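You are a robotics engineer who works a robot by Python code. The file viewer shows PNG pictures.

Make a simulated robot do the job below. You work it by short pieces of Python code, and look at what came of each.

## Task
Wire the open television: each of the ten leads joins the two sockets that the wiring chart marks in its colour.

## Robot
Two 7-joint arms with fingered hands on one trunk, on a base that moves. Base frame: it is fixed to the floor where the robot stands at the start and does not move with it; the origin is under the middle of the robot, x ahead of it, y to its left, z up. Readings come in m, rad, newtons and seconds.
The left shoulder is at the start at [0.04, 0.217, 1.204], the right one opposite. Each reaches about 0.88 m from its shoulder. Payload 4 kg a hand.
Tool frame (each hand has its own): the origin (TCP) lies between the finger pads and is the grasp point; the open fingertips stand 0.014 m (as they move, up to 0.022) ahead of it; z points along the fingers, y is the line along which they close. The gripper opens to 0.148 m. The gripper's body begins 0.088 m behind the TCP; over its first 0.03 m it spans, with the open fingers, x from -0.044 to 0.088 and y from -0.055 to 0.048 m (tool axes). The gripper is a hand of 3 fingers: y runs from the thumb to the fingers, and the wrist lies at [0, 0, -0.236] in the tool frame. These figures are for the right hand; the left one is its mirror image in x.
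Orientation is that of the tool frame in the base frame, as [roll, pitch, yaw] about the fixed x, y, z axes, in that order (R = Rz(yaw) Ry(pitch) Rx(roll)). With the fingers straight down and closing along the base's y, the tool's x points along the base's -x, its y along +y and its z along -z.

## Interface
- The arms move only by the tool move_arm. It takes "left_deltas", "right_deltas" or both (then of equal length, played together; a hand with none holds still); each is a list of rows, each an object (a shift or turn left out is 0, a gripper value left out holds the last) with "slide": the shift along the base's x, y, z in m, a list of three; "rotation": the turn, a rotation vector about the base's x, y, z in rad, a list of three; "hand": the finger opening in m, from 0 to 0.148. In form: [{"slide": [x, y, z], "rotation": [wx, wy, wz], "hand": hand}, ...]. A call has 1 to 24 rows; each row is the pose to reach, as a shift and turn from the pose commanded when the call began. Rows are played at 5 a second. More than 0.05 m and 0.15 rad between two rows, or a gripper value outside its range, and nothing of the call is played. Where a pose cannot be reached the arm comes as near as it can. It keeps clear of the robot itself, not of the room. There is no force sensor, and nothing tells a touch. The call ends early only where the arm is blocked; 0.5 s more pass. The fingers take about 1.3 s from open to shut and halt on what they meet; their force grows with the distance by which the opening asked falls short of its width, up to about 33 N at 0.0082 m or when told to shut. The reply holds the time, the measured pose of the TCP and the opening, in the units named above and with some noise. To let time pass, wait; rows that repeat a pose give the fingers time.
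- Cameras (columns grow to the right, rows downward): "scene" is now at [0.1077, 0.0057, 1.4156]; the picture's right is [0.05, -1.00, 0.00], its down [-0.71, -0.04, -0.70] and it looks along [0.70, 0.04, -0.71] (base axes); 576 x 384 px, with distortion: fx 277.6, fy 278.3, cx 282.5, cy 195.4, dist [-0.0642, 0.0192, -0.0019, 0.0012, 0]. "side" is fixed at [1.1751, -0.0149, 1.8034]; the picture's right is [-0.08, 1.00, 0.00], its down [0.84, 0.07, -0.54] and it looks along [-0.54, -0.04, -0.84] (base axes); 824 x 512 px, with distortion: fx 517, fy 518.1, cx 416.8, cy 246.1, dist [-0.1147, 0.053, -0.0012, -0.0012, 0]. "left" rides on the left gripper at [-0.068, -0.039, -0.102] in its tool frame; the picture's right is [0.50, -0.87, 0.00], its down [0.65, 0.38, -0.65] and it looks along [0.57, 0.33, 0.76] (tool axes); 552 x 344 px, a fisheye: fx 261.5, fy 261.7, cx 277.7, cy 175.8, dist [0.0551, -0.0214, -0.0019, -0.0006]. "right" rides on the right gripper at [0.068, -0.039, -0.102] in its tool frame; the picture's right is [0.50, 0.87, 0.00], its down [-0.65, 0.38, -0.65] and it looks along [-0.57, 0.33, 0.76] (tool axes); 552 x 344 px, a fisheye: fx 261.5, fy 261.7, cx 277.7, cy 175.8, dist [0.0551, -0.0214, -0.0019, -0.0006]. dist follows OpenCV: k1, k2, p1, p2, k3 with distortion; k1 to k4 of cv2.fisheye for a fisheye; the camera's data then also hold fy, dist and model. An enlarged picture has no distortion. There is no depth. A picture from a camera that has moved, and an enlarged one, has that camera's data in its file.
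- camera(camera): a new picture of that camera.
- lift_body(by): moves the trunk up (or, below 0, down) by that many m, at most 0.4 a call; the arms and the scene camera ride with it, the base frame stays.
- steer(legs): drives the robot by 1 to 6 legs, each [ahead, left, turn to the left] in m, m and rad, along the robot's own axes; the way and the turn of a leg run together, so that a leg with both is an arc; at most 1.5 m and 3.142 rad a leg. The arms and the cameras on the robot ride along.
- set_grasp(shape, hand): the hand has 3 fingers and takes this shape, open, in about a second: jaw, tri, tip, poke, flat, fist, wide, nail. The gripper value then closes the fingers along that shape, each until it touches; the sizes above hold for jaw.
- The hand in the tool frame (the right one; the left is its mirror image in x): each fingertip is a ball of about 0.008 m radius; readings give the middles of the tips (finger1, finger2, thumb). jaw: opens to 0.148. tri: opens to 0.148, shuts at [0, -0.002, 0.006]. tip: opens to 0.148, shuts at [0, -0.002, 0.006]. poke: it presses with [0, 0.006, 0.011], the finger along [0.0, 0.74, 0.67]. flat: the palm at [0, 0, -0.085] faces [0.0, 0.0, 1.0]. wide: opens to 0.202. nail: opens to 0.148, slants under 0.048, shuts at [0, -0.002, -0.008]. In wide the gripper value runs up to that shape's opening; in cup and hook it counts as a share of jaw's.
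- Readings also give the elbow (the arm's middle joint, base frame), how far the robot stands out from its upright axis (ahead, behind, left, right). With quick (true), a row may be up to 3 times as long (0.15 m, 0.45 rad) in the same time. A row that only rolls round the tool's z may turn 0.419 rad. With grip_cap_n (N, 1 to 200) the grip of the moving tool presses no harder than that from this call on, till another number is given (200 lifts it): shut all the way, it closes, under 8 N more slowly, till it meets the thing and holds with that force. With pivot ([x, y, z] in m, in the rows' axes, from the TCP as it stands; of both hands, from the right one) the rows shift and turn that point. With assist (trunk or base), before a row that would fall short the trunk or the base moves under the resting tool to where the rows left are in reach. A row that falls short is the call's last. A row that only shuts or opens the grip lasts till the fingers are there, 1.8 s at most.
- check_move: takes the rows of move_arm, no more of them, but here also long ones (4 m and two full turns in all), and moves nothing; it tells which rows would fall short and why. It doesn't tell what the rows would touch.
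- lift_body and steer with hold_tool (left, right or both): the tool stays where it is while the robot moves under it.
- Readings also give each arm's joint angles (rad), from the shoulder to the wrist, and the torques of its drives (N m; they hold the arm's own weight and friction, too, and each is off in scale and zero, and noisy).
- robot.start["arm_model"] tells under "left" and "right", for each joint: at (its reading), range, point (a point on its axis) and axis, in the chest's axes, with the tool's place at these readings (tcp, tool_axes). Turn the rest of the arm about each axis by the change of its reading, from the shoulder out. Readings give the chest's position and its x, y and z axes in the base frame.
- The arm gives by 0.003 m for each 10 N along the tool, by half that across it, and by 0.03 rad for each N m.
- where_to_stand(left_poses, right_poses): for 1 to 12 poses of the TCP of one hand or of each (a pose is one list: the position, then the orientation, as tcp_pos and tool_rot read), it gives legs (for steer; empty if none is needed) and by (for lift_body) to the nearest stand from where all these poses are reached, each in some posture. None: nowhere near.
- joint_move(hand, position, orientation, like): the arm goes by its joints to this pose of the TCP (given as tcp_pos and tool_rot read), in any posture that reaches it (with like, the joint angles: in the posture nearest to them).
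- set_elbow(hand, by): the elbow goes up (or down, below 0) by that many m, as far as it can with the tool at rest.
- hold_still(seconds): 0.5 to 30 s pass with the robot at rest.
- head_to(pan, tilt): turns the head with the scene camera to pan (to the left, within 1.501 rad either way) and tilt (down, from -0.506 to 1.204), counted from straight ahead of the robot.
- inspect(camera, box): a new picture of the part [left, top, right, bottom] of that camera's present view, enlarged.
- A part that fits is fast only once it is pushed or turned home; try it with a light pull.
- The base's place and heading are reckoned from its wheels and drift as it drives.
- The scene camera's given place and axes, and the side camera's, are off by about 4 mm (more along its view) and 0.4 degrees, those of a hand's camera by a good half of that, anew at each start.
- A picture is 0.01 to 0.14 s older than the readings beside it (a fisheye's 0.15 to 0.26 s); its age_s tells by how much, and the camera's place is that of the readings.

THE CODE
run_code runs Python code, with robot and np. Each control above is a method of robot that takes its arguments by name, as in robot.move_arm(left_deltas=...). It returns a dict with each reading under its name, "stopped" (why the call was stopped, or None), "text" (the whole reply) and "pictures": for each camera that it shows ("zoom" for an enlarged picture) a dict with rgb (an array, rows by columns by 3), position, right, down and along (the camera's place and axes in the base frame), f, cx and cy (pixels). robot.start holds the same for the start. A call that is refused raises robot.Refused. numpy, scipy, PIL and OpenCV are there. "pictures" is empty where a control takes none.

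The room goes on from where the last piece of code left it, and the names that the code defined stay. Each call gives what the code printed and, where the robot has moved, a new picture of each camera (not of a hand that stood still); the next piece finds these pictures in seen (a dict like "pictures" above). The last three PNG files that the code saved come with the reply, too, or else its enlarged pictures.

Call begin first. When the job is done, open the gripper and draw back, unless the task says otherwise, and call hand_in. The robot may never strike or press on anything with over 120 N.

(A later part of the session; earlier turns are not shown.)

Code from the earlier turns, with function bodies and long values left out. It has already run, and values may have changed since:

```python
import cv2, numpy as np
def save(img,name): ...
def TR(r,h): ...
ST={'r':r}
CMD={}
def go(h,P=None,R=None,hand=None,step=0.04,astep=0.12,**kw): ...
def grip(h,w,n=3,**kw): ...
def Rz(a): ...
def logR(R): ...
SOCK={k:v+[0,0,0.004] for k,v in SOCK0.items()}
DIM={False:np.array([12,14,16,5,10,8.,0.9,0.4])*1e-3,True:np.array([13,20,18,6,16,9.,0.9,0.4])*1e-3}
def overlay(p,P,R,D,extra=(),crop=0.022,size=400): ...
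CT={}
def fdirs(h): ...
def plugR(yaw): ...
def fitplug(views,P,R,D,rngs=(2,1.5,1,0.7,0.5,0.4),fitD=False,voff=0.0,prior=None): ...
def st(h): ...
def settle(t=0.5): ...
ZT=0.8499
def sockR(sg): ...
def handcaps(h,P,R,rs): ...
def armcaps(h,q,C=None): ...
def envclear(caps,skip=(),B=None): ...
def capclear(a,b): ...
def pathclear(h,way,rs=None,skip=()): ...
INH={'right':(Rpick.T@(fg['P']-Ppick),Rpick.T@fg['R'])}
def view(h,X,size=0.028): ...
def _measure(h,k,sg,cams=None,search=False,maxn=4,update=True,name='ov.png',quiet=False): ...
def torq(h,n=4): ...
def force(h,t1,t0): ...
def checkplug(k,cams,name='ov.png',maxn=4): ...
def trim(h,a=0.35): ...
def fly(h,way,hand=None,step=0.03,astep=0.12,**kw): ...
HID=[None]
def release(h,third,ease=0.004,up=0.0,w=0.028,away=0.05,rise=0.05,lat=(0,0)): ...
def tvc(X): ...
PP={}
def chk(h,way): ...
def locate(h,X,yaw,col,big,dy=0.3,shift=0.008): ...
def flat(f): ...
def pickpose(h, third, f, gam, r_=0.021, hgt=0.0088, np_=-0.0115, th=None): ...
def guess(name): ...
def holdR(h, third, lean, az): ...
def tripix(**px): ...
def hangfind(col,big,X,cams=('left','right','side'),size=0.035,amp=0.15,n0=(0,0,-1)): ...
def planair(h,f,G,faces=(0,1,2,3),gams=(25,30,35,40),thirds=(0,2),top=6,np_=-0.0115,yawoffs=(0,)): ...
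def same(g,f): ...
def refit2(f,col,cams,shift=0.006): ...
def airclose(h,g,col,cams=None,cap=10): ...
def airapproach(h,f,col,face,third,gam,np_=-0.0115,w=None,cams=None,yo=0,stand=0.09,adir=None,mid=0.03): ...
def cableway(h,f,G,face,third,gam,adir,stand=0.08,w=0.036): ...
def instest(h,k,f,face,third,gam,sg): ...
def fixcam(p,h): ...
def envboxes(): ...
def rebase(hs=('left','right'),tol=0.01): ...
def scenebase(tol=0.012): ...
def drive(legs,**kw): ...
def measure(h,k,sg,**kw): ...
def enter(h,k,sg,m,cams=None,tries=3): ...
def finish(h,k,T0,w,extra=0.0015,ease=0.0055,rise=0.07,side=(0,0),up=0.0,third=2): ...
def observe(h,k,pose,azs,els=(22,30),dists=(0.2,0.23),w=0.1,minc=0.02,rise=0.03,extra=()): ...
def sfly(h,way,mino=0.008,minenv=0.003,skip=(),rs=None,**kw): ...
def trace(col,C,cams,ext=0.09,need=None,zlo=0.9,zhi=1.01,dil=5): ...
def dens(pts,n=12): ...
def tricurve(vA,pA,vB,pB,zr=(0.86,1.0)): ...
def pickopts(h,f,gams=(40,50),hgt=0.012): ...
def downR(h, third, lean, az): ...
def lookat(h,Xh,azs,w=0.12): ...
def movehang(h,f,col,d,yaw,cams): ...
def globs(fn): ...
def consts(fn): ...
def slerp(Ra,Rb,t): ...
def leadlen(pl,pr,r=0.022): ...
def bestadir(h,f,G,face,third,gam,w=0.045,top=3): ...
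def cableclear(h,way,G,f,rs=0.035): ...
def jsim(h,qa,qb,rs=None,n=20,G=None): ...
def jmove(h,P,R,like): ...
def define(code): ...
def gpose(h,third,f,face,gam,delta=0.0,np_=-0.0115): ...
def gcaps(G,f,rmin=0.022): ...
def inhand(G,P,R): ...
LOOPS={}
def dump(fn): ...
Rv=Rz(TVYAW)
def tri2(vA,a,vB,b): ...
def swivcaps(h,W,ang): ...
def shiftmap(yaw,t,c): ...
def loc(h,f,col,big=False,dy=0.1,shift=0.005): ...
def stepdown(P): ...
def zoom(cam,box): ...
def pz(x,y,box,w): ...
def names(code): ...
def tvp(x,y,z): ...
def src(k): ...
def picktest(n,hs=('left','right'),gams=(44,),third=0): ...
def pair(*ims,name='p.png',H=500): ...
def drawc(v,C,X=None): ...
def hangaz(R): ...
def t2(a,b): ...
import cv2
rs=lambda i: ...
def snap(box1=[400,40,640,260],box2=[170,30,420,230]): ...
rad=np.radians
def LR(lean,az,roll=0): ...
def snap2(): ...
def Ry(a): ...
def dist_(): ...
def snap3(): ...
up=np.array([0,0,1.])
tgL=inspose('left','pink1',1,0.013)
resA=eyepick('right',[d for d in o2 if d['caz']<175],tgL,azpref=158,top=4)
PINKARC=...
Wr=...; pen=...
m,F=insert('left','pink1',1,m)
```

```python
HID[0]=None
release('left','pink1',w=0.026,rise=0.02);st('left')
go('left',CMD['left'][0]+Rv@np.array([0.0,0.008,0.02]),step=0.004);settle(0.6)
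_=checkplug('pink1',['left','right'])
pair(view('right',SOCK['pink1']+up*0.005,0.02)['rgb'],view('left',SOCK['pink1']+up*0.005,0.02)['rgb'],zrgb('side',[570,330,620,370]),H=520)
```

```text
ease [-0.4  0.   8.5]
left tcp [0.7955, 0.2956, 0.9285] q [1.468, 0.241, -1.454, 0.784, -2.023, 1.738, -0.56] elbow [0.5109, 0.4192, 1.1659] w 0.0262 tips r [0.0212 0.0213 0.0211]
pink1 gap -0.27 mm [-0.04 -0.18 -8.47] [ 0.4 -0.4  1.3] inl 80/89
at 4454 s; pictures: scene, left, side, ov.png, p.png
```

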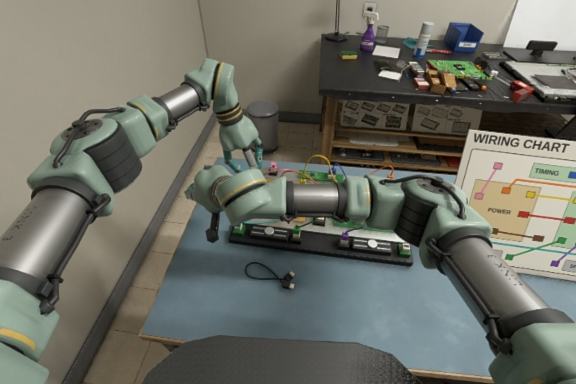

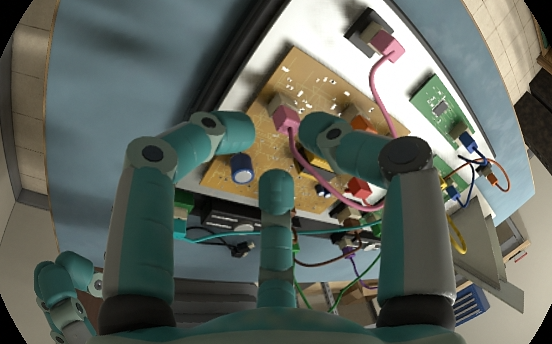

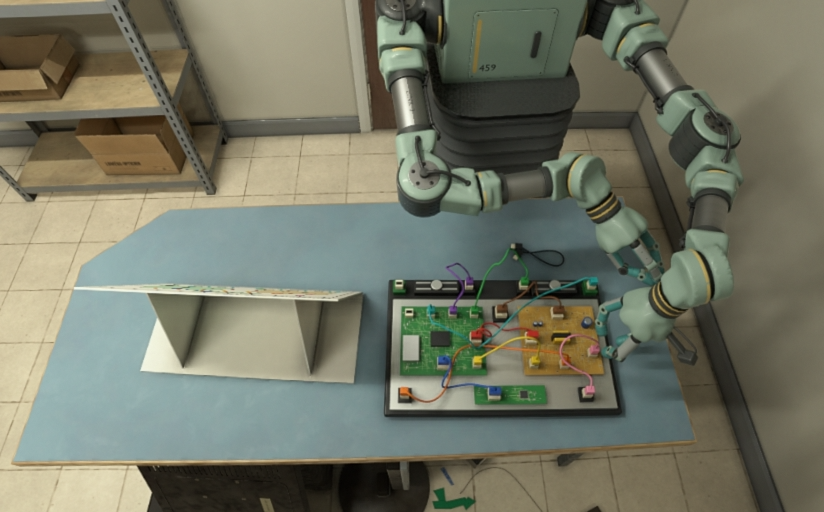

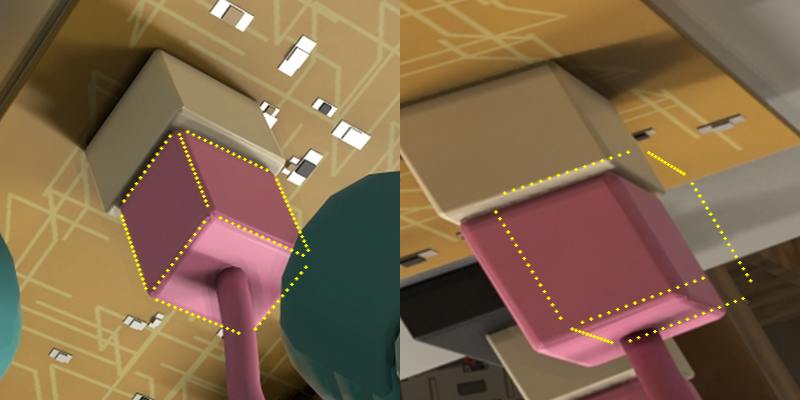

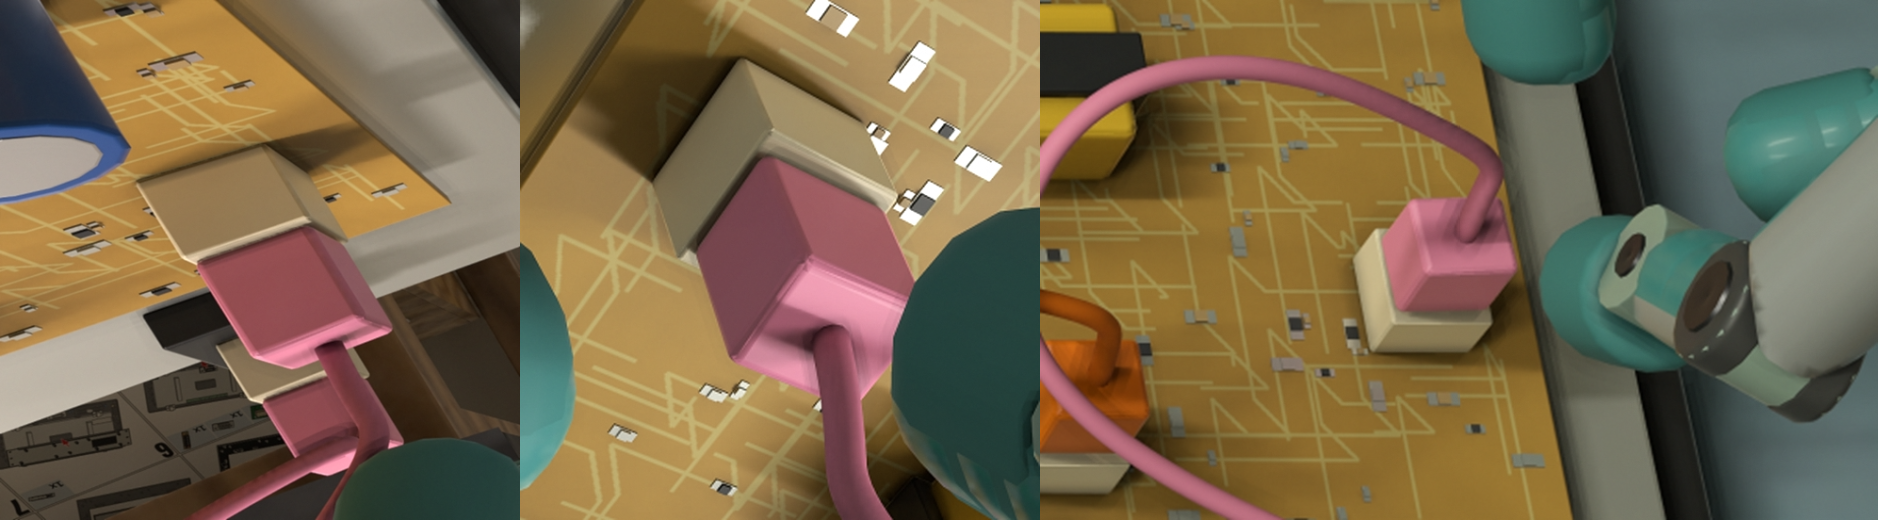

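```python
way=[(CMD['left'][0]+Rv@np.array([0.0,0.03,0.04]),CMD['left'][1]),(CMD['left'][0]+Rv@np.array([-0.02,0.06,0.13]),CMD['left'][1])]
print(pathclear('left',way,rs=0.022));fly('left',way,step=0.008);settle(0.5)
ims=[]
for k in ['pink2','orange1','brown1','teal2']:
    try: ims.append(cv2.resize(np.array(view('right',SOCK[k]+up*0.003,0.02)['rgb']),(460,460)))
    except Exception as e: print(k,e)
save(np.hstack(ims),'p.png')
```

```text
{'ik': True, 'env': (0.0452, 'plug_pink1'), 'other': 0.0506, 'arm': (0.2396, 'plug_pink1'), 'q': array([ 1.73,  0.36, -1.52,  0.79, -1.98,  2.03, -0.76])}
outside view right -40.7747861676217 172.48222004954778
at 4461 s; pictures: scene, left, side, p.png
```

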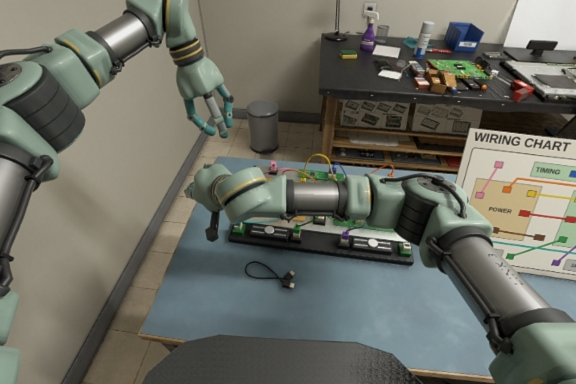

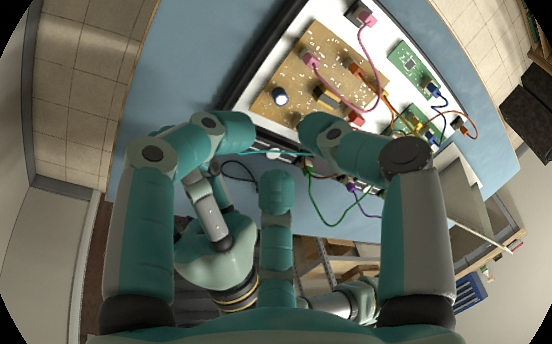

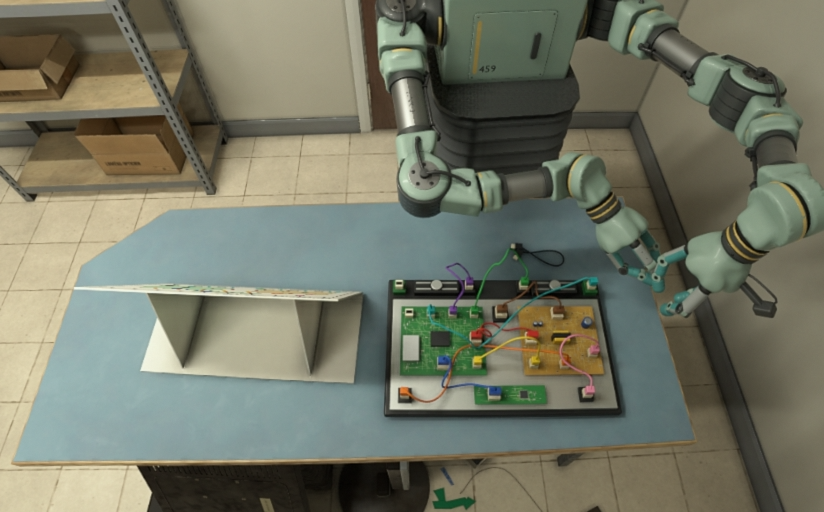

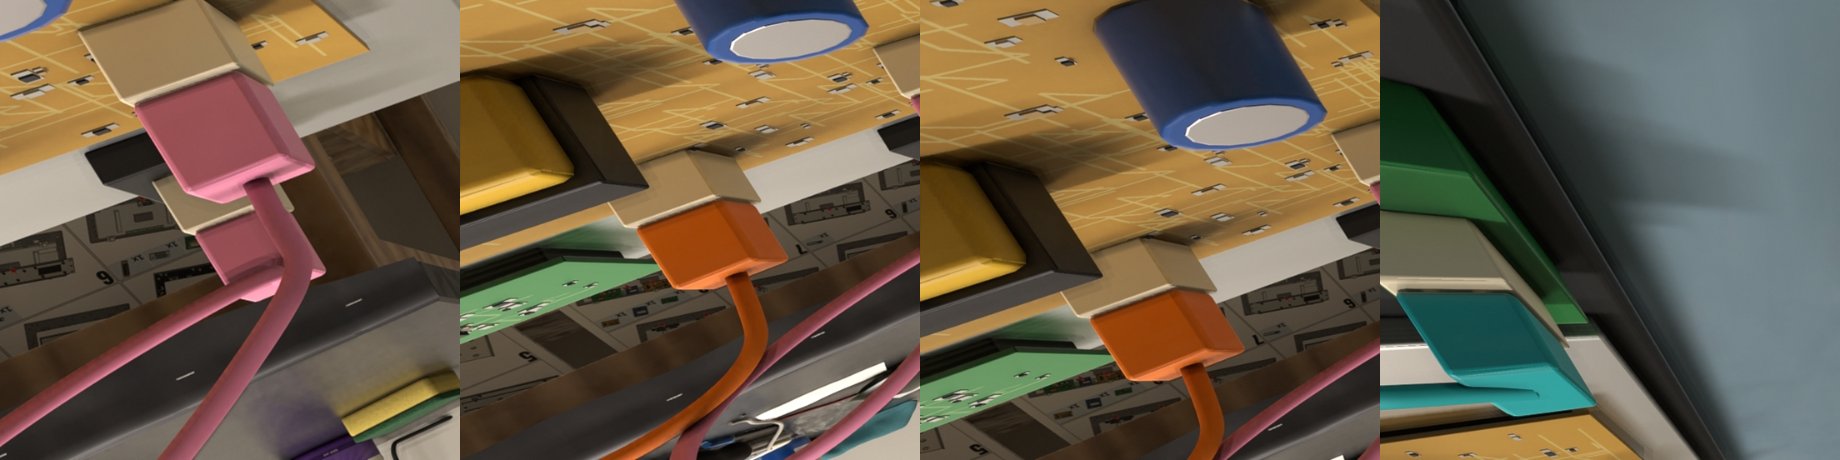

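```python
LOOPS['pink']=np.array([tvp(146,173,912),tvp(146,172,932),tvp(143,150,950),tvp(146,125,958),tvp(160,108,955),tvp(178,110,940),tvp(195,130,920),tvp(205,150,908),tvp(223,151,910)])
Wr,pen=plan_one('right',(tvp(-90,-60,1090),downR('right',0,rad(35),rad(-130))@Rz(rad(120))),up0=0.05,lift=0.0,N=120)
for P,R in Wr: print(tvc(P).round())
if pen<0.1: print(run1('right',Wr,step=0.02))
stands=[(0,0,-0.09,0),(-0.1,0,-0.09,0),(-0.1,0,-0.3,0),(0,0,-0.3,0)]
print('--- third 0');reachtab(['black1','black2'],stands,gams=(14,22),third=0)
```

```text
right roll -151 penalty 3.00 {'other': 0.033, 'loops': 0.073, 'env': 0.073, 'ik': 'no'} 119
[  35.  281. 1032.]
[  18.  202. 1054.]
[ -42.  112. 1050.]
[ -45.   28. 1085.]
[ -90.  -60. 1090.]
--- third 0
black1 l az-175 g14 env 2 plug_teal1    loops  2  0.613 0.684 0.641 0.572
black1 l az-175 g22 env 2 plug_teal1    loops  2  0.591 0.659 0.616 0.550
black1 r az   4 g14 env 2 plug_teal1    loops  4  0.585 0.685 0.731 0.631
black1 r az   4 g22 env 2 plug_teal1    loops  3  0.618 0.717 0.763 0.664
black1 r az -85 g14 env 8 chart         loops 28  0.521 0.619 0.664 0.566
black1 r az-175 g14 env 2 plug_teal1    loops  2  0.454 0.554 0.600 0.500
black1 r az-175 g22 env 2 plug_teal1    loops  2  0.424 0.524 0.569 0.470
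black2 l az  94 g14 env 12 spkR          loops 22  0.587 0.662 0.617 0.544
black2 l az  94 g22 env 8 spkR          loops 11  0.569 0.646 0.602 0.526
black2 l az -85 g14 env 23 plate         loops 57  0.675 0.739 0.697 0.636
black2 l az-175 g14 env 17 spkR          loops 46  0.583 0.647 0.605 0.544
black2 l az-175 g22 env 17 spkR          loops 46  0.563 0.624 0.583 0.525
black2 r az  94 g14 env 12 spkR          loops 22  0.462 0.561 0.607 0.508
black2 r az  94 g22 env 8 spkR          loops 11  0.469 0.568 0.613 0.514
black2 r az   4 g14 env 17 spkR          loops 38  0.522 0.621 0.667 0.568
black2 r az   4 g22 env 14 main          loops 42  0.555 0.654 0.699 0.600
black2 r az-175 g14 env 17 spkR          loops 46  0.391 0.490 0.536 0.437
black2 r az-175 g22 env 17 spkR          loops 46  0.361 0.460 0.505 0.406
at 4461 s; pictures: none, as the robot has not moved
```

```python
Pt=tvp(-90,-60,1090);best=None
for rho in range(0,360,30):
    R=downR('right',0,rad(30),rad(-130))@Rz(rad(rho));ro=abs(rollof(CMD['right'][1],R,False))
    if ro>2.0: continue
    q=armok('right',[(CMD['right'][0]+up*0.06,CMD['right'][1]),(Pt,R)])
    if q is not None and (best is None or abs(q[6])<best[0]): best=(abs(q[6]),R,q)
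print(best[2].round(2))
Wr,pen=plan_one('right',(Pt,best[1]),up0=0.05,lift=0.0,N=120)
if pen<0.1: print(run1('right',Wr,step=0.02))
with standat(0,0,-0.09,0):
  for h,k,face in (('right','black1',1),('left','black2',3),('right','black1',2),('right','black2',3),('left','black1',1)):
    for third in (0,2):
      for gm in (15,):
        fs=dict(P=SOCK[k],R=sockR(1),D=DIM[False]);P,R=gpose(h,third,fs,face,rad(gm),0);t=R@fdirs(h)[third];hc=handcaps(h,P,R,[0.014]*3)
        ch=envclear(hc,B=[b for b in envboxes() if b[0]=='chart'])[0];S=[q for q in iksols(h,P,R,False) if (q[5]>0)==(h=='left') and elbowz(h,q)[2]>1.1]
        print(h,k,'az',int(np.degrees(np.arctan2(t[1],t[0]))),'third',third,'chart %.3f'%ch,'cam',tvc(P+R@CT[h][0]).round(),loopclear(h,P,R)['teal'],loopclear(h,P,R)['purple'],(S[0].round(2),round(margin(h,S[0]),2),round(envclear(armcaps(h,S[0]))[0],3)) if S else None)
```

```text
[ 2.    0.84 -1.67  2.46  1.89 -1.4  -0.18]
right roll -61 penalty 0.51 {'other': 0.034, 'loops': 0.08, 'env': 0.073, 'mg': 0.06, 'q': array([ 2. ,  0.8, -1.6,  2.5,  1.9, -1.4, -0.2]), 'arms': 0.14, 'armenv': 0.114} 119
right black1 az 4 third 0 chart 0.033 cam [ 136. -106.  999.] 0.008 0.047 (array([ 1.59,  0.4 , -1.84,  1.03,  2.49, -1.9 ,  2.27]), 0.38, 0.034)
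right black1 az 4 third 2 chart 0.022 cam [ 137. -242.  999.] 0.008 0.046 (array([ 1.45,  0.41, -1.52,  1.03,  2.37, -2.14, -1.76]), 0.49, 0.033)
left black2 az -175 third 0 chart 0.034 cam [ -74. -127. 1001.] 0.053 0.042 (array([ 1.43, -0.37, -1.58,  1.1 , -2.55,  1.84,  1.94]), 0.04, 0.154)
left black2 az -175 third 2 chart 0.034 cam [ -74. -264. 1001.] 0.053 0.042 (array([ 1.4 , -0.37, -1.54,  1.1 , -2.62,  1.88, -2.29]), 0.04, 0.154)
right black1 az -85 third 0 chart 0.006 cam [ 132. -246.  999.] 0.031 0.066 (array([ 1.66,  0.69, -1.92,  1.46,  2.25, -1.31, -2.61]), 0.39, 0.03)
right black1 az -85 third 2 chart 0.006 cam [  -4. -248.  999.] 0.031 0.066 (array([ 1.62,  0.7 , -1.85,  1.46,  2.23, -1.36, -0.49]), 0.64, 0.03)
right black2 az -175 third 0 chart 0.034 cam [ -72. -264.  999.] 0.061 0.05 (array([ 1.75,  0.78, -2.02,  2.07,  1.64, -1.37, -0.33]), 0.45, 0.154)
right black2 az -175 third 2 chart 0.034 cam [ -74. -128.  999.] 0.061 0.05 (array([ 1.56,  0.83, -1.76,  2.07,  1.68, -1.58,  1.78]), 0.45, 0.154)
left black1 az 4 third 0 chart 0.020 cam [ 137. -243. 1001.] 0.003 0.039 None
left black1 az 4 third 2 chart 0.033 cam [ 137. -106. 1001.] 0.003 0.04 None
at 4461 s; pictures: none, as the robot has not moved
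```

```python
Wr,pen=plan_one('right',(tvp(-10,-70,1110),best[1]),up0=0.05,lift=0.0,N=120)
if pen<0.1: print(run1('right',Wr,step=0.02))
vS2=zoom('side',[500,225,575,280]);vC2=zoom('scene',[235,250,305,305])
pair(vS2['rgb'],vC2['rgb'],H=600);print(vS2['rgb'].shape,vC2['rgb'].shape)
```

```text
right roll -61 penalty 0.00 {'other': 0.029, 'loops': 0.083, 'env': 0.073, 'mg': 0.35, 'q': array([ 1.9,  0.8, -1.6,  2.2,  2. , -1.4, -0.5]), 'arms': 0.14, 'armenv': 0.114} 0
right tcp [0.6589, 0.0321, 1.1101] q [1.941, 0.852, -1.614, 2.182, 1.981, -1.428, -0.473] elbow [0.5322, -0.3356, 1.2916] w 0.0 tips r [0.007  0.0077 0.0066]
True
(511, 824, 3) (384, 576, 3)
at 4481 s; pictures: scene, right, side, p.png
```

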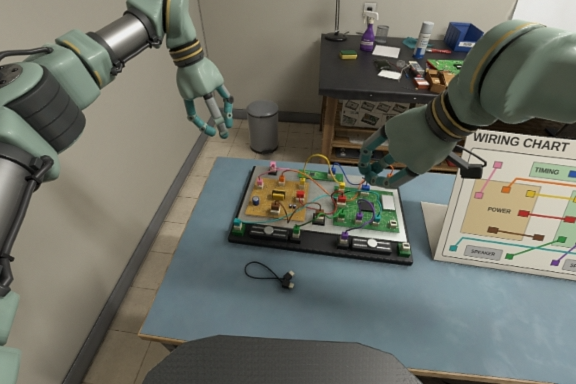

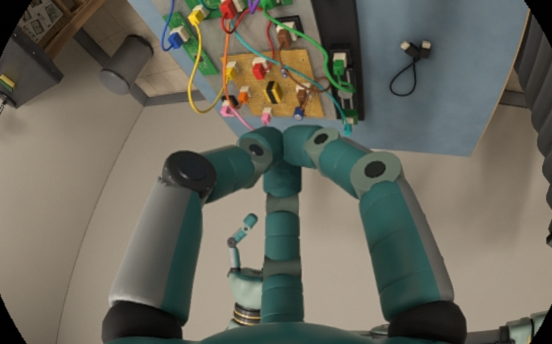

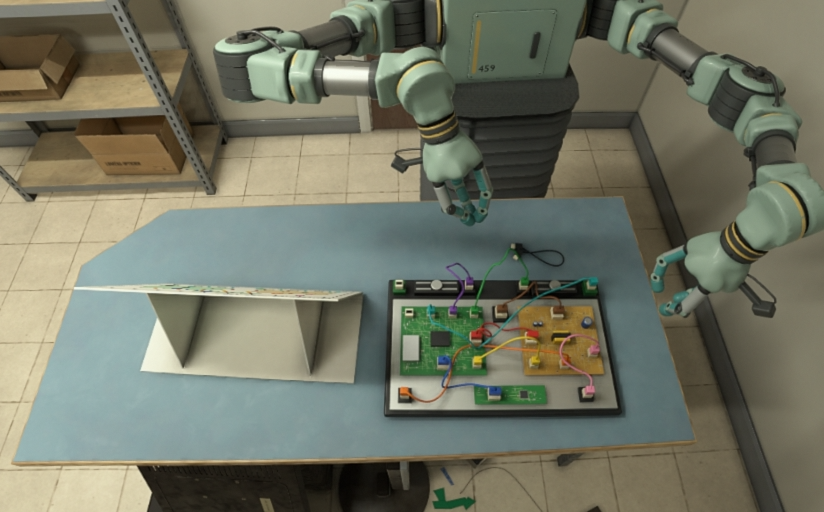

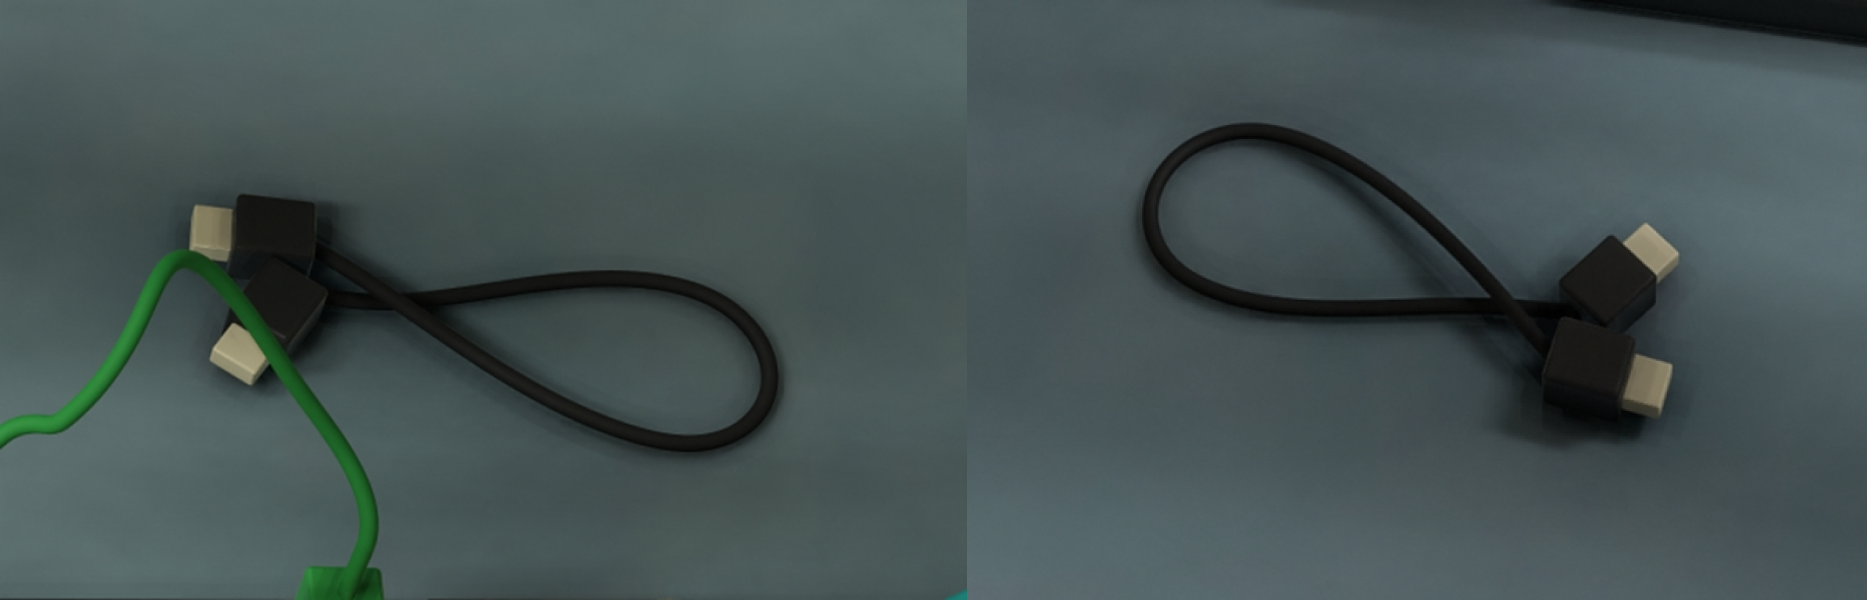

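```python
for nm,bs,bc,ns,nc in [('blackA',(275,235),(1590,368),(212,232),(1646,386)),('blackB',(277,308),(1608,284),(240,353),(1652,254))]:
    B_,e1=t2(bs,bc);N_,e2=t2(ns,nc);yw=np.arctan2(*(N_-B_)[1::-1]);print(nm,B_.round(4),N_.round(4),e1,e2,round(yw,3))
    PP[nm]=(B_,yw)
dump(pickpose);dump(flat);dump(locate)
fA=guess('blackA');print(fA)
def flip(f): return dict(f,P=f['P']-f['R'][:,2]*f['D'][2],R=f['R']@np.diag([-1,1,-1.]))
LC=loopcaps()
for third in (0,2):
  for gm in (46,55):
    P,R=pickpose('right',third,flip(fA),rad(gm),hgt=0.0088);hc=handcaps('right',P,R,[0.021]*3)
    print(third,gm,P.round(3),R[:,2].round(2),envclear(hc,skip=('table',)),envclear(hc),round(capclear(hc,LC),3),(P+R@CT['right'][0]).round(3),[(q.round(1),round(margin('right',q),2)) for q in iksols('right',P,R,False) if q[5]<0][:2])
```

```text
blackA [0.5467 0.1585 0.8533] [0.5461 0.1465 0.852 ] [0. 0.] [0.5 0.5] -1.62
blackB [0.5648 0.1586 0.8543] [0.5746 0.1514 0.8521] [0.3 0.3] [0.3 0.3] -0.633
pickpose : f 'D' [] =>D; graspR h, third f 'R' [] gam () =>R, f; 'P' [] f 'R' [] np array 0 hgt, D 1 [] 2 / - np_ 0.5 r_ 0.015 - * np sin gam () * - () @ + =>pin; pin, R fdirs h () third [] 0.5 * r_ * np array (0, 0, 0.006) () - @ + R RET

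flat : dict f () =>g; plugR np arctan2 f 'R' [] (1, 2) [] f 'R' [] (0, 2) [] () () g 'R' f 'P' [] copy () g 'P' g RET

locate : view h, X 0.032 () =>v; ontable v, X yaw, col big, dy shift () =>f, v; f 'views' print desc f () () f RET

{'P': array([0.5463, 0.1506, 0.8569]), 'R': array([[ 0.9988,  0.    , -0.049 ],
       [-0.049 ,  0.    , -0.9988],
       [ 0.    ,  1.    ,  0.    ]]), 'D': array([0.0118, 0.0139, 0.0158, 0.0049, 0.0099, 0.008 , 0.0009, 0.0004])}
0 46 [0.547 0.156 0.87 ] [ 0.03  0.69 -0.72] (0.0392, 'frame') (0.0003, 'table') 0.054 [0.476 0.117 0.97 ] [(array([ 1.3,  0.7, -1.8,  2.2,  1. , -0.8,  1.7]), 0.31), (array([ 0.6,  0.5, -0.9,  2.2,  1.4, -1.5,  1.3]), 0.31)]
0 55 [0.547 0.158 0.87 ] [ 0.03  0.57 -0.82] (0.0409, 'frame') (0.0003, 'table') 0.045 [0.477 0.134 0.975] [(array([ 0.5,  0.4, -0.8,  2.2,  1.6, -2. ,  1.5]), 0.33), (array([ 1.3,  0.6, -1.7,  2.2,  1.3, -1. ,  1.7]), 0.33)]
2 46 [0.547 0.156 0.87 ] [ 0.03  0.69 -0.72] (0.0392, 'frame') (0.0003, 'table') -0.004 [0.612 0.111 0.971] [(array([ 1.1,  0.7, -1.6,  2.2,  1.2, -0.9, -2.7]), 0.31), (array([ 1.6,  0.5, -2.3,  2.2,  0.5, -0.5, -1.9]), 0.3)]
2 55 [0.547 0.158 0.87 ] [ 0.03  0.57 -0.82] (0.0409, 'frame') (0.0003, 'table') -0.007 [0.613 0.129 0.976] [(array([ 1.2,  0.6, -1.6,  2.2,  1.3, -1.2, -2.5]), 0.33), (array([ 0.7,  0.5, -0.9,  2.2,  1.5, -1.8, -2.6]), 0.32)]
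at 4481 s; pictures: none, as the robot has not moved
```

```python
def lying(name):
    A,y=PP[name];D=DIM[False];R=plugR(y)@Rz(np.pi/2);return dict(P=np.r_[A[:2],ZT+D[0]/2]+R[:,2]*D[2]/2,R=R,D=D)
gs=[]
for f0 in (guess('blackA'),lying('blackA'),lying('blackB')):
    vs=[view(c,f0['P']-f0['R'][:,2]*0.004,0.022) for c in ('side','scene')]
    g=fitplug(vs,f0['P'],f0['R'],f0['D'],rngs=(2,1.5,1,0.7,0.5),voff=0.002);g['views']=vs;gs.append(g)
    print(g['P'].round(4),g['R'][:,2].round(2),g['R'][:,1].round(2),g['inl'],g['n'],round(g['rms'],3))
save(np.vstack([np.hstack([overlay(v,g['P']+o,g['R'],DIM[False],size=330) for v,o in zip(g['views'],g['offs'])]) for g in gs]),'p.png')
```

```text
[0.5477 0.1518 0.8578] [-0.01 -1.    0.09] [0.17 0.09 0.98] 48 95 0.06
[0.5477 0.1504 0.8569] [-0.07 -1.    0.  ] [-1.    0.07  0.01] 69 113 0.041
[0.5721 0.1522 0.8582] [ 0.79 -0.61  0.  ] [-0.6  -0.78 -0.17] 58 166 0.065
at 4481 s; pictures: p.png
```

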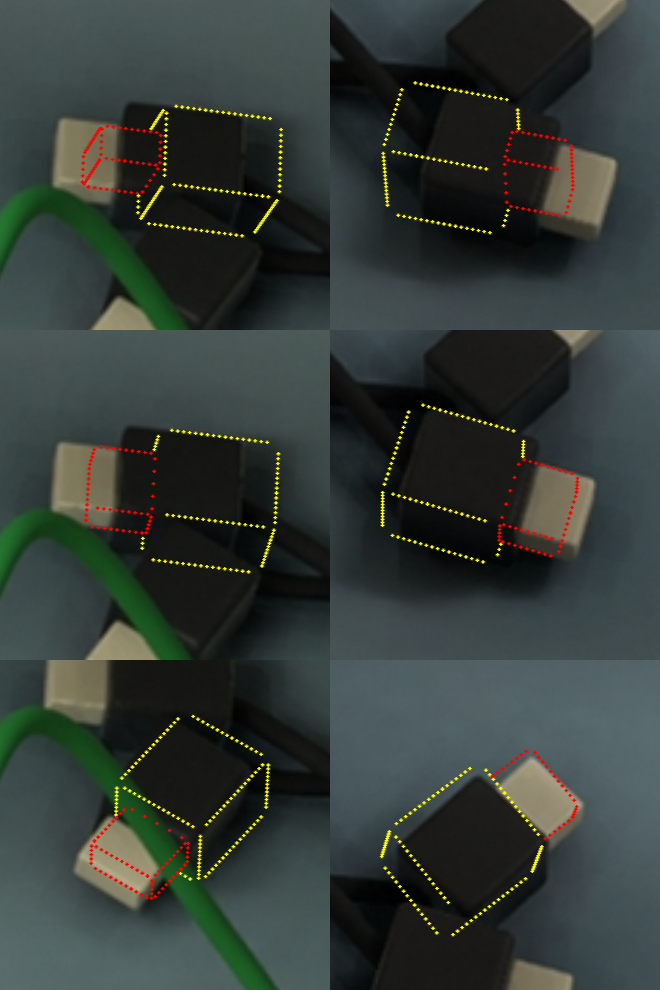

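```python
fA=lying('blackA');fA['P'][1]-=0.0035
def pseudo(f):
    n=f['R'][:,2];R=plugR(np.arctan2(-n[1],-n[0]));D=f['D'].copy();D[0],D[1]=f['D'][1],f['D'][0]
    return dict(P=np.r_[(f['P']-n*D[2])[:2],ZT+D[1]/2],R=R,D=D)
GM=rad(45)
P,R=pickpose('right',0,pseudo(fA),GM,r_=0.019,np_=-0.013,hgt=0.0088);bk=-fA['R'][:,2]
pre=P-bk*0.032+up*0.035
Wr,pen=plan_one('right',(pre,R),up0=0.0,lift=0.05,final=0.0,rs=0.02)
if pen<0.1:
    grip('right',0.022,n=2,grip_cap_n=10);print(run1('right',Wr,step=0.02,astep=0.1))
    v=view('right',fA['P']+bk*0.008,0.03)
    save(overlay(v,fA['P'],fA['R'],fA['D'],size=700),'p.png')
```

```text
right roll 119 penalty 0.00 {'other': 0.254, 'loops': 0.033, 'env': 0.035, 'mg': 0.16, 'q': array([ 1.3,  0.8, -1.7,  2.3,  1.2, -0.8,  1.5]), 'arms': 0.303, 'armenv': 0.156} 0
right tcp [0.5448, 0.1199, 0.9045] q [1.244, 0.819, -1.663, 2.313, 1.203, -0.834, 1.539] elbow [0.5383, -0.3226, 1.1098] w 0.0212 tips r [0.0196 0.0183 0.0188]
True
at 4503 s; pictures: scene, right, side, p.png
```

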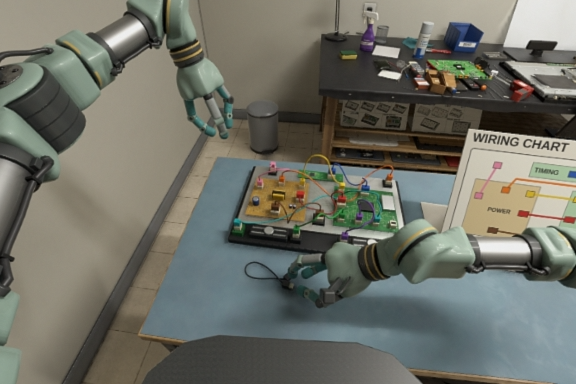

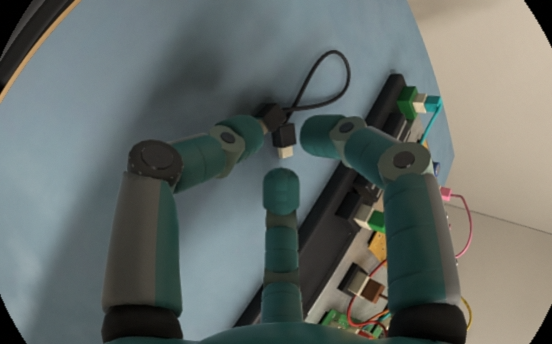

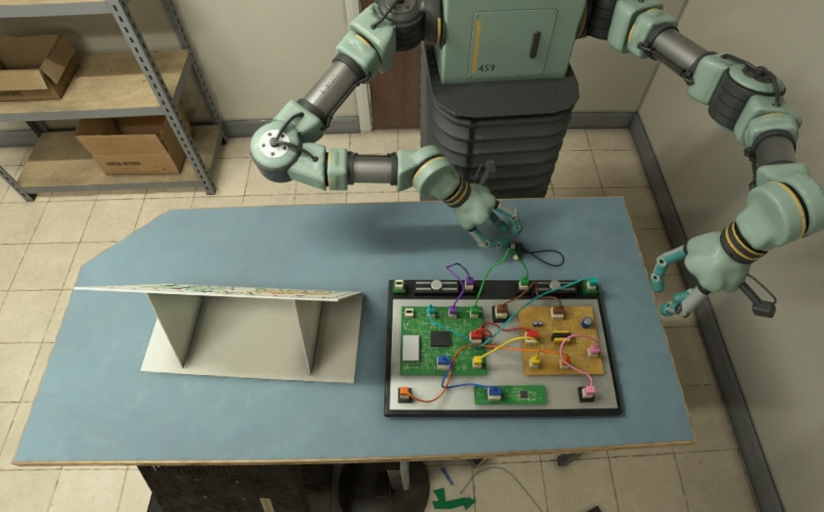

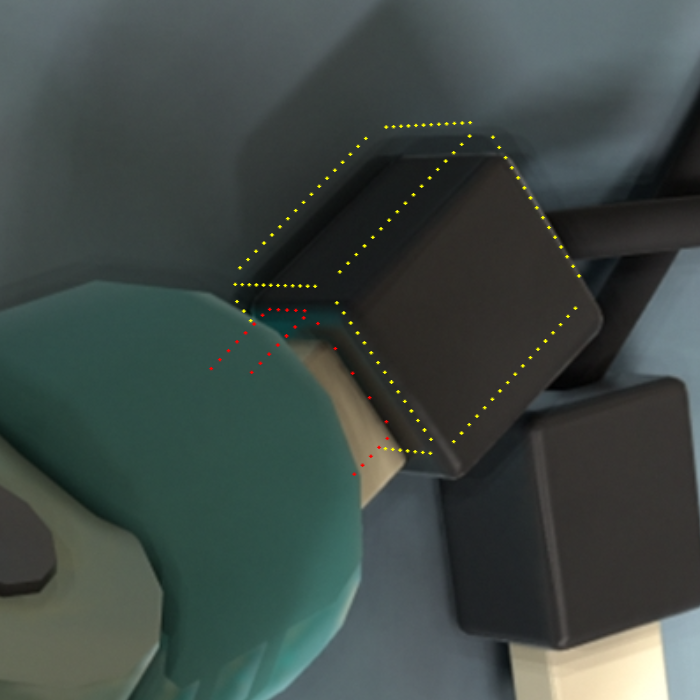

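```python
def fitflat(f,cam,shifts):
    best=None;v=view(cam,f['P']-f['R'][:,2]*0.004,0.03)
    for s in shifts:
        g=fitplug([v],f['P']+np.array(s),f['R'],f['D'],rngs=(1.5,1,0.7,0.5,0.4),voff=0.0002)
        if best is None or g['inl']>best['inl']: best=g
    g=best;C=np.array(v['position']);c=g['P']-g['R'][:,2]*0.008;t=(ZT+f['D'][0]/2-C[2])/(c[2]-C[2]);c=C+(c-C)*t;y=np.arctan2(g['R'][1,2],g['R'][0,2])
    print(c.round(4),round(y,3),g['inl'],g['n'],g['R'][:,1].round(2),round(t,3));R=plugR(y)@Rz(np.pi/2)
    return dict(P=c+R[:,2]*0.0079,R=R,D=f['D']),v
sh=[(dx,dy,0) for dx in (0,0.0015,0.003) for dy in (-0.0015,0,0.0015)]
gA,vA=fitflat(fA,'right',sh)
fB=lying('blackB');fB['P']+=np.array([0.002,-0.0035,0]);gB,vB=fitflat(fB,'right',[(dx,dy,0) for dx in (-0.002,0,0.002) for dy in (-0.002,0,0.002)])
save(np.hstack([overlay(vA,gA['P'],gA['R'],gA['D'],size=600),overlay(vB,gB['P'],gB['R'],gB['D'],size=600)]),'p.png')
```

```text
[0.5492 0.1554 0.8558] -1.638 72 79 [-1.    0.07 -0.01] 0.981
[0.5663 0.155  0.8558] -0.589 69 81 [-0.56 -0.83  0.01] 0.995
at 4503 s; pictures: p.png
```

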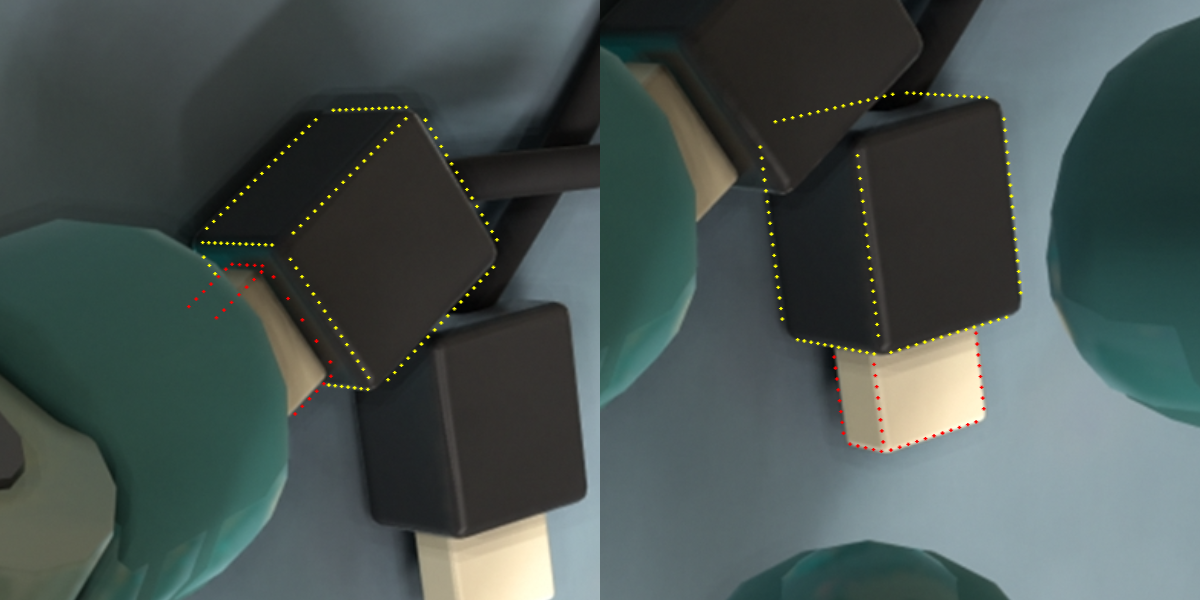

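```python
P,R=pickpose('right',0,pseudo(gA),GM,r_=0.021,np_=-0.013,hgt=0.0095);bk=-gA['R'][:,2]
grip('right',0.026,n=2,grip_cap_n=10)
way=[(P-bk*0.026+up*0.012,R),(P-bk*0.026,R)];print(pathclear('right',way+[(P,R)],rs=0.021),lclear('right',way+[(P,R)],0.021))
fly('right',way,step=0.005);settle(0.5);trim('right',0.5);T0=torq('right',3);st('right')
go('right',CMD['right'][0]+bk*0.027,step=0.002);settle(0.6);print(force('right',torq('right',2),T0));st('right')
print(np.array([truetip('right',i) for i in range(3)]).round(4))
pair(zrgb('right',[200,80,360,200]),zrgb('scene',[235,250,330,320]),H=620)
```

```text
{'ik': True, 'env': (0.001, 'table'), 'other': 0.2808, 'arm': (0.1288, 'plug_purple2'), 'q': array([ 1.15,  0.71, -1.65,  2.21,  1.1 , -0.84,  1.59])} 0.056
right tcp [0.548, 0.1266, 0.8708] q [1.147, 0.792, -1.656, 2.258, 1.098, -0.813, 1.543] elbow [0.5332, -0.3195, 1.0815] w 0.0266 tips r [0.0214 0.0209 0.021 ]
[-1.3 -1.3  0.2]
right tcp [0.5484, 0.1523, 0.8719] q [1.145, 0.712, -1.641, 2.224, 1.091, -0.855, 1.599] elbow [0.5484, -0.2893, 1.0754] w 0.0245 tips r [0.0214 0.0209 0.0209]
[[0.5511 0.1715 0.8828]
 [0.5665 0.1484 0.8605]
 [0.5303 0.1502 0.86  ]]
at 4514 s; pictures: scene, right, side, p.png
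```

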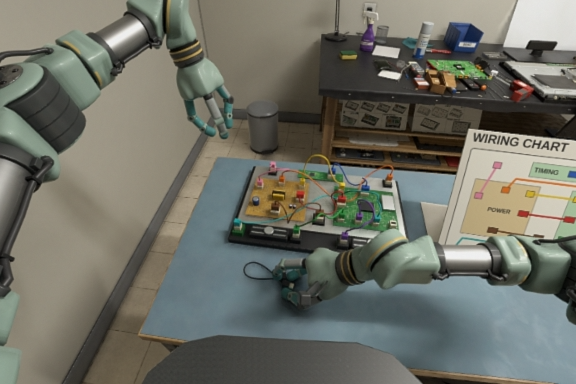

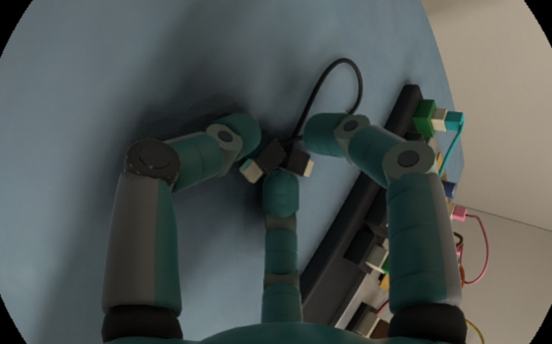

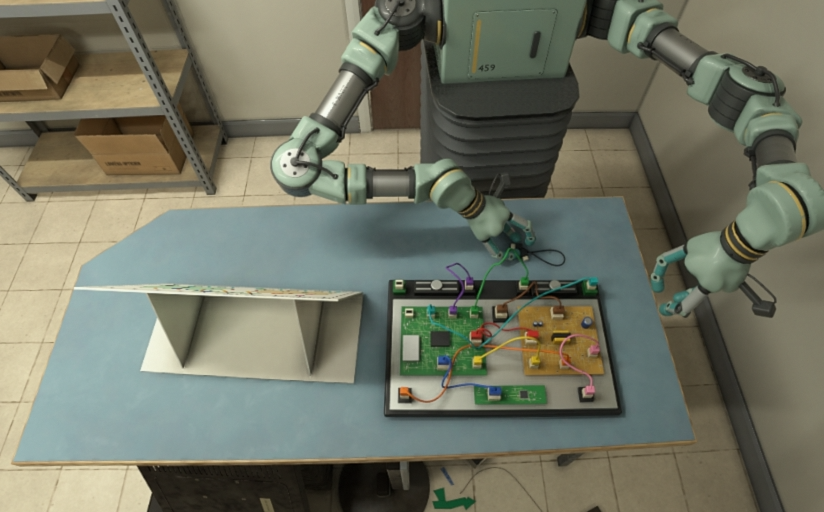

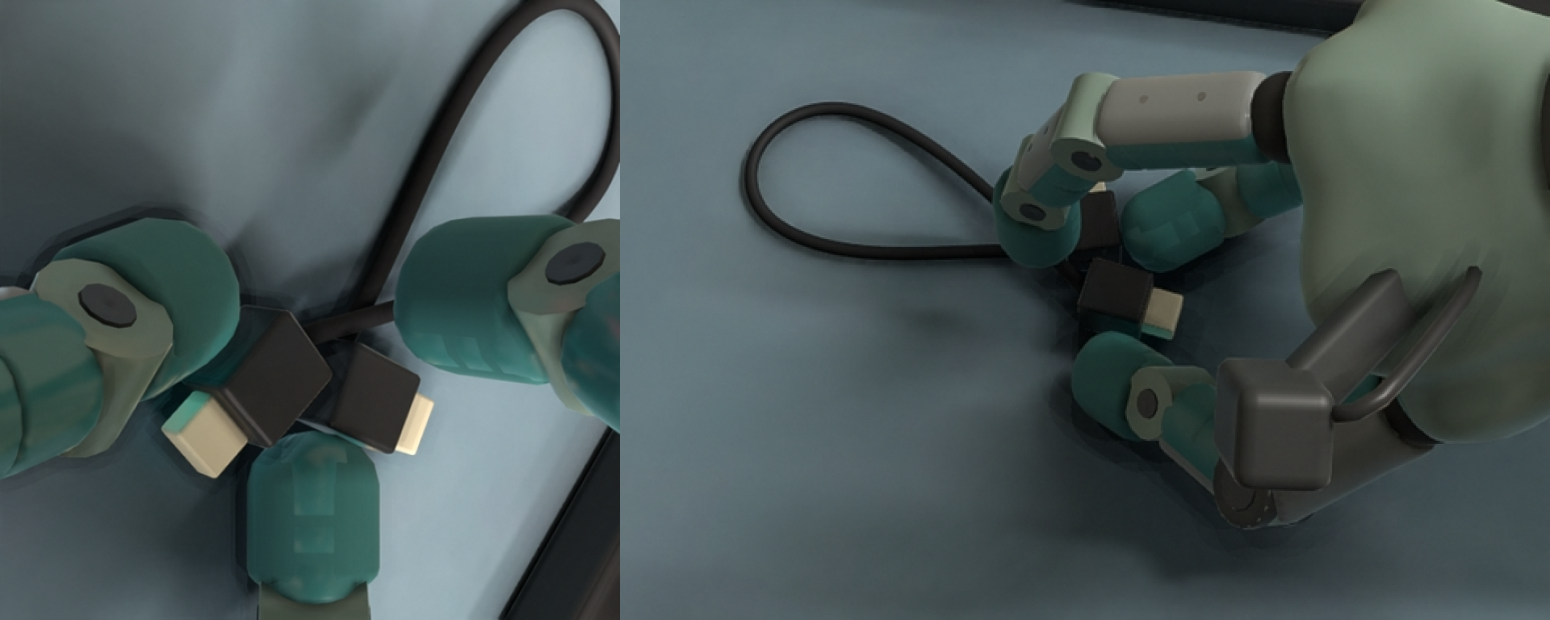

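```python
gA2,vA=fitflat(gA,'right',[(dx,dy,0) for dx in (-0.001,0.001) for dy in (-0.001,0.001,0.003)])
P,R=pickpose('right',0,pseudo(gA2),GM,r_=0.021,np_=-0.0125,hgt=0.0086);Pm=meanP('right',3);print((P-Pm)*1000,np.degrees(logR(R@CMD['right'][1].T)))
if np.linalg.norm(P-Pm)<0.006:
    go('right',CMD['right'][0]+(P-Pm),step=0.001);settle(0.5);P0=CMD['right'][0]
    for w,dz in ((0.022,0.0007),(0.018,0.0016),(0.0,0.0024)):
        go('right',P0-up*dz,hand=w,step=0.001) if w else None
        if not w: go('right',P0-up*dz,step=0.001);grip('right',0.0,n=4,grip_cap_n=10)
    settle(0.6);st('right');print(force('right',torq('right',2),T0))
    Pm,Rm=TR(ST['r'],'right');INH['right']=(Rm.T@(gA2['P']-Pm),Rm.T@gA2['R']);print(tipsin('right'))
    pair(zrgb('right',[200,80,360,200]),zrgb('scene',[235,250,330,320]),H=620)
```

```text
[0.5497 0.1537 0.8558] -1.638 89 104 [-1.    0.07  0.02] 1.004
[-0.7002 -3.0797 -1.6996] [-0.104   0.0834  0.1462]
right tcp [0.5482, 0.1498, 0.8689] q [1.134, 0.717, -1.642, 2.22, 1.084, -0.845, 1.587] elbow [0.548, -0.2957, 1.0728] w 0.0161 tips r [0.0034 0.0137 0.0147]
[-1.1 -1.8  2.5]
[[ 15.3   0.4  -8.5]
 [  6.4 -10.4  -2.2]
 [  3.5  13.2  -1.7]]
at 4524 s; pictures: scene, right, side, p.png
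```

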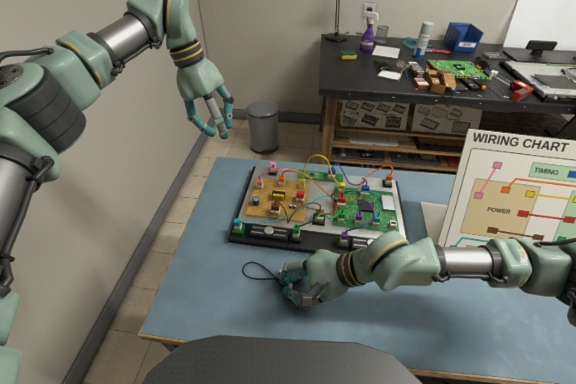

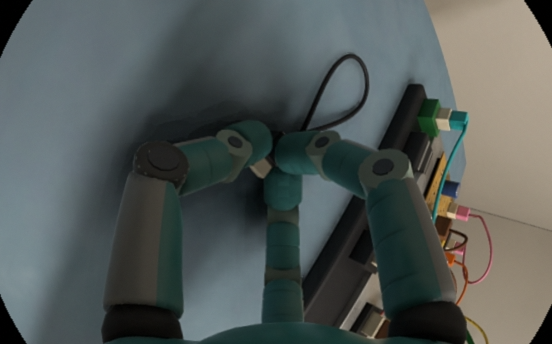

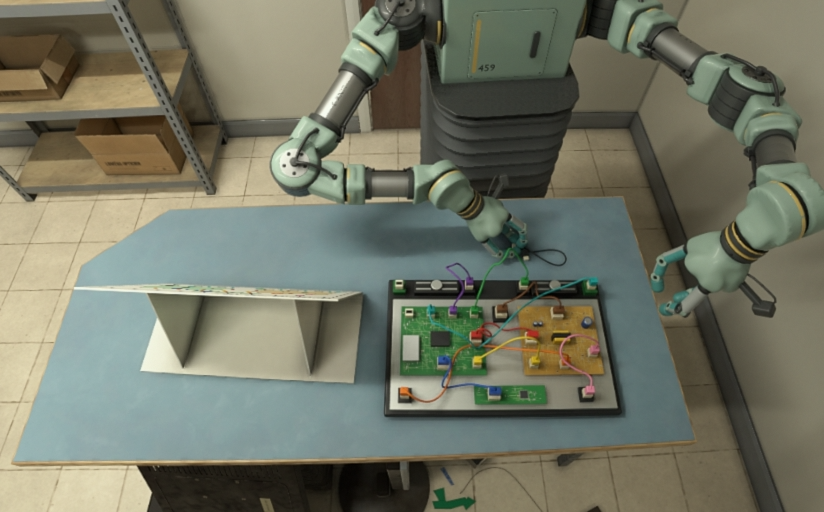

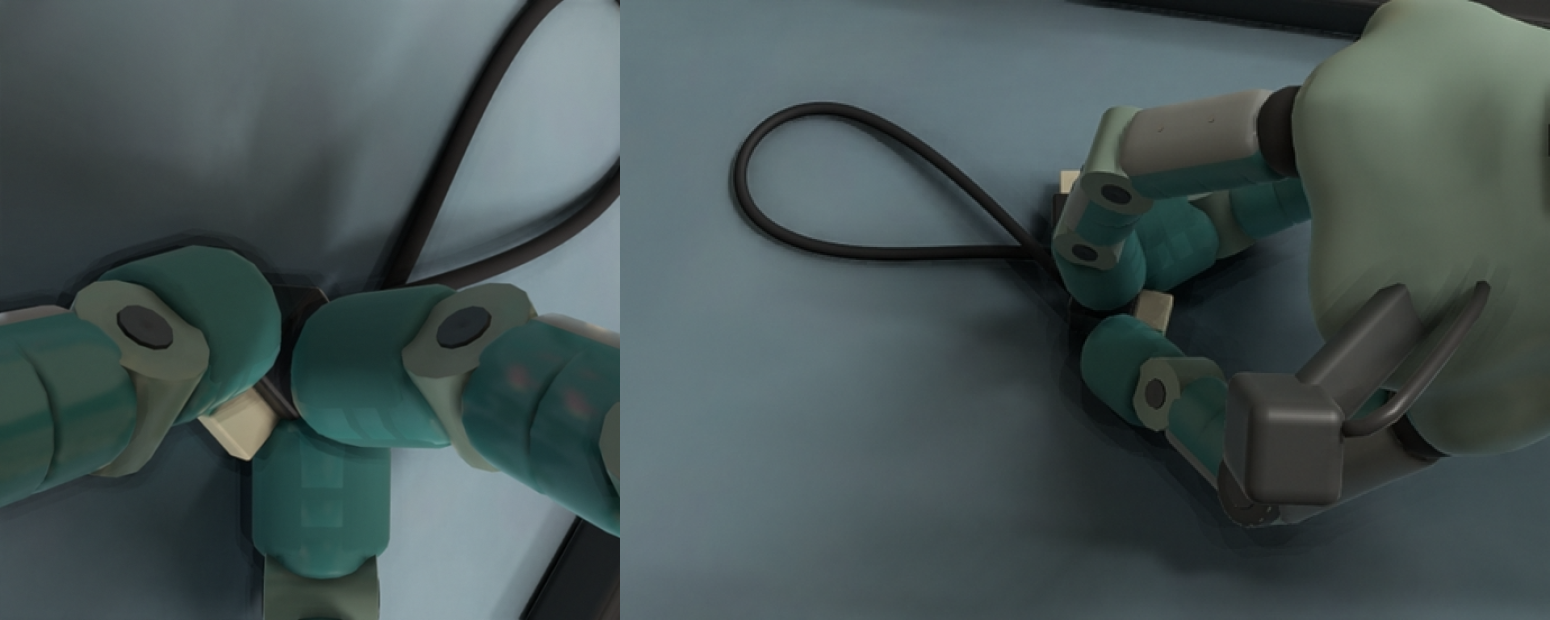

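```python
grip('right',0.0,n=2,grip_cap_n=8)
go('right',CMD['right'][0]+up*0.02+np.array([-0.004,-0.004,0]),step=0.002);settle(0.8);st('right')
pair(zrgb('right',[200,80,360,200]),zrgb('scene',[235,245,330,315]),zrgb('side',[480,215,570,275]),H=480)
```

```text
right tcp [0.5444, 0.1456, 0.8865] q [1.178, 0.733, -1.648, 2.269, 1.1, -0.869, 1.632] elbow [0.5487, -0.2969, 1.0873] w 0.0153 tips r [0.0093 0.013  0.0168]
at 4528 s; pictures: scene, right, side, p.png
```

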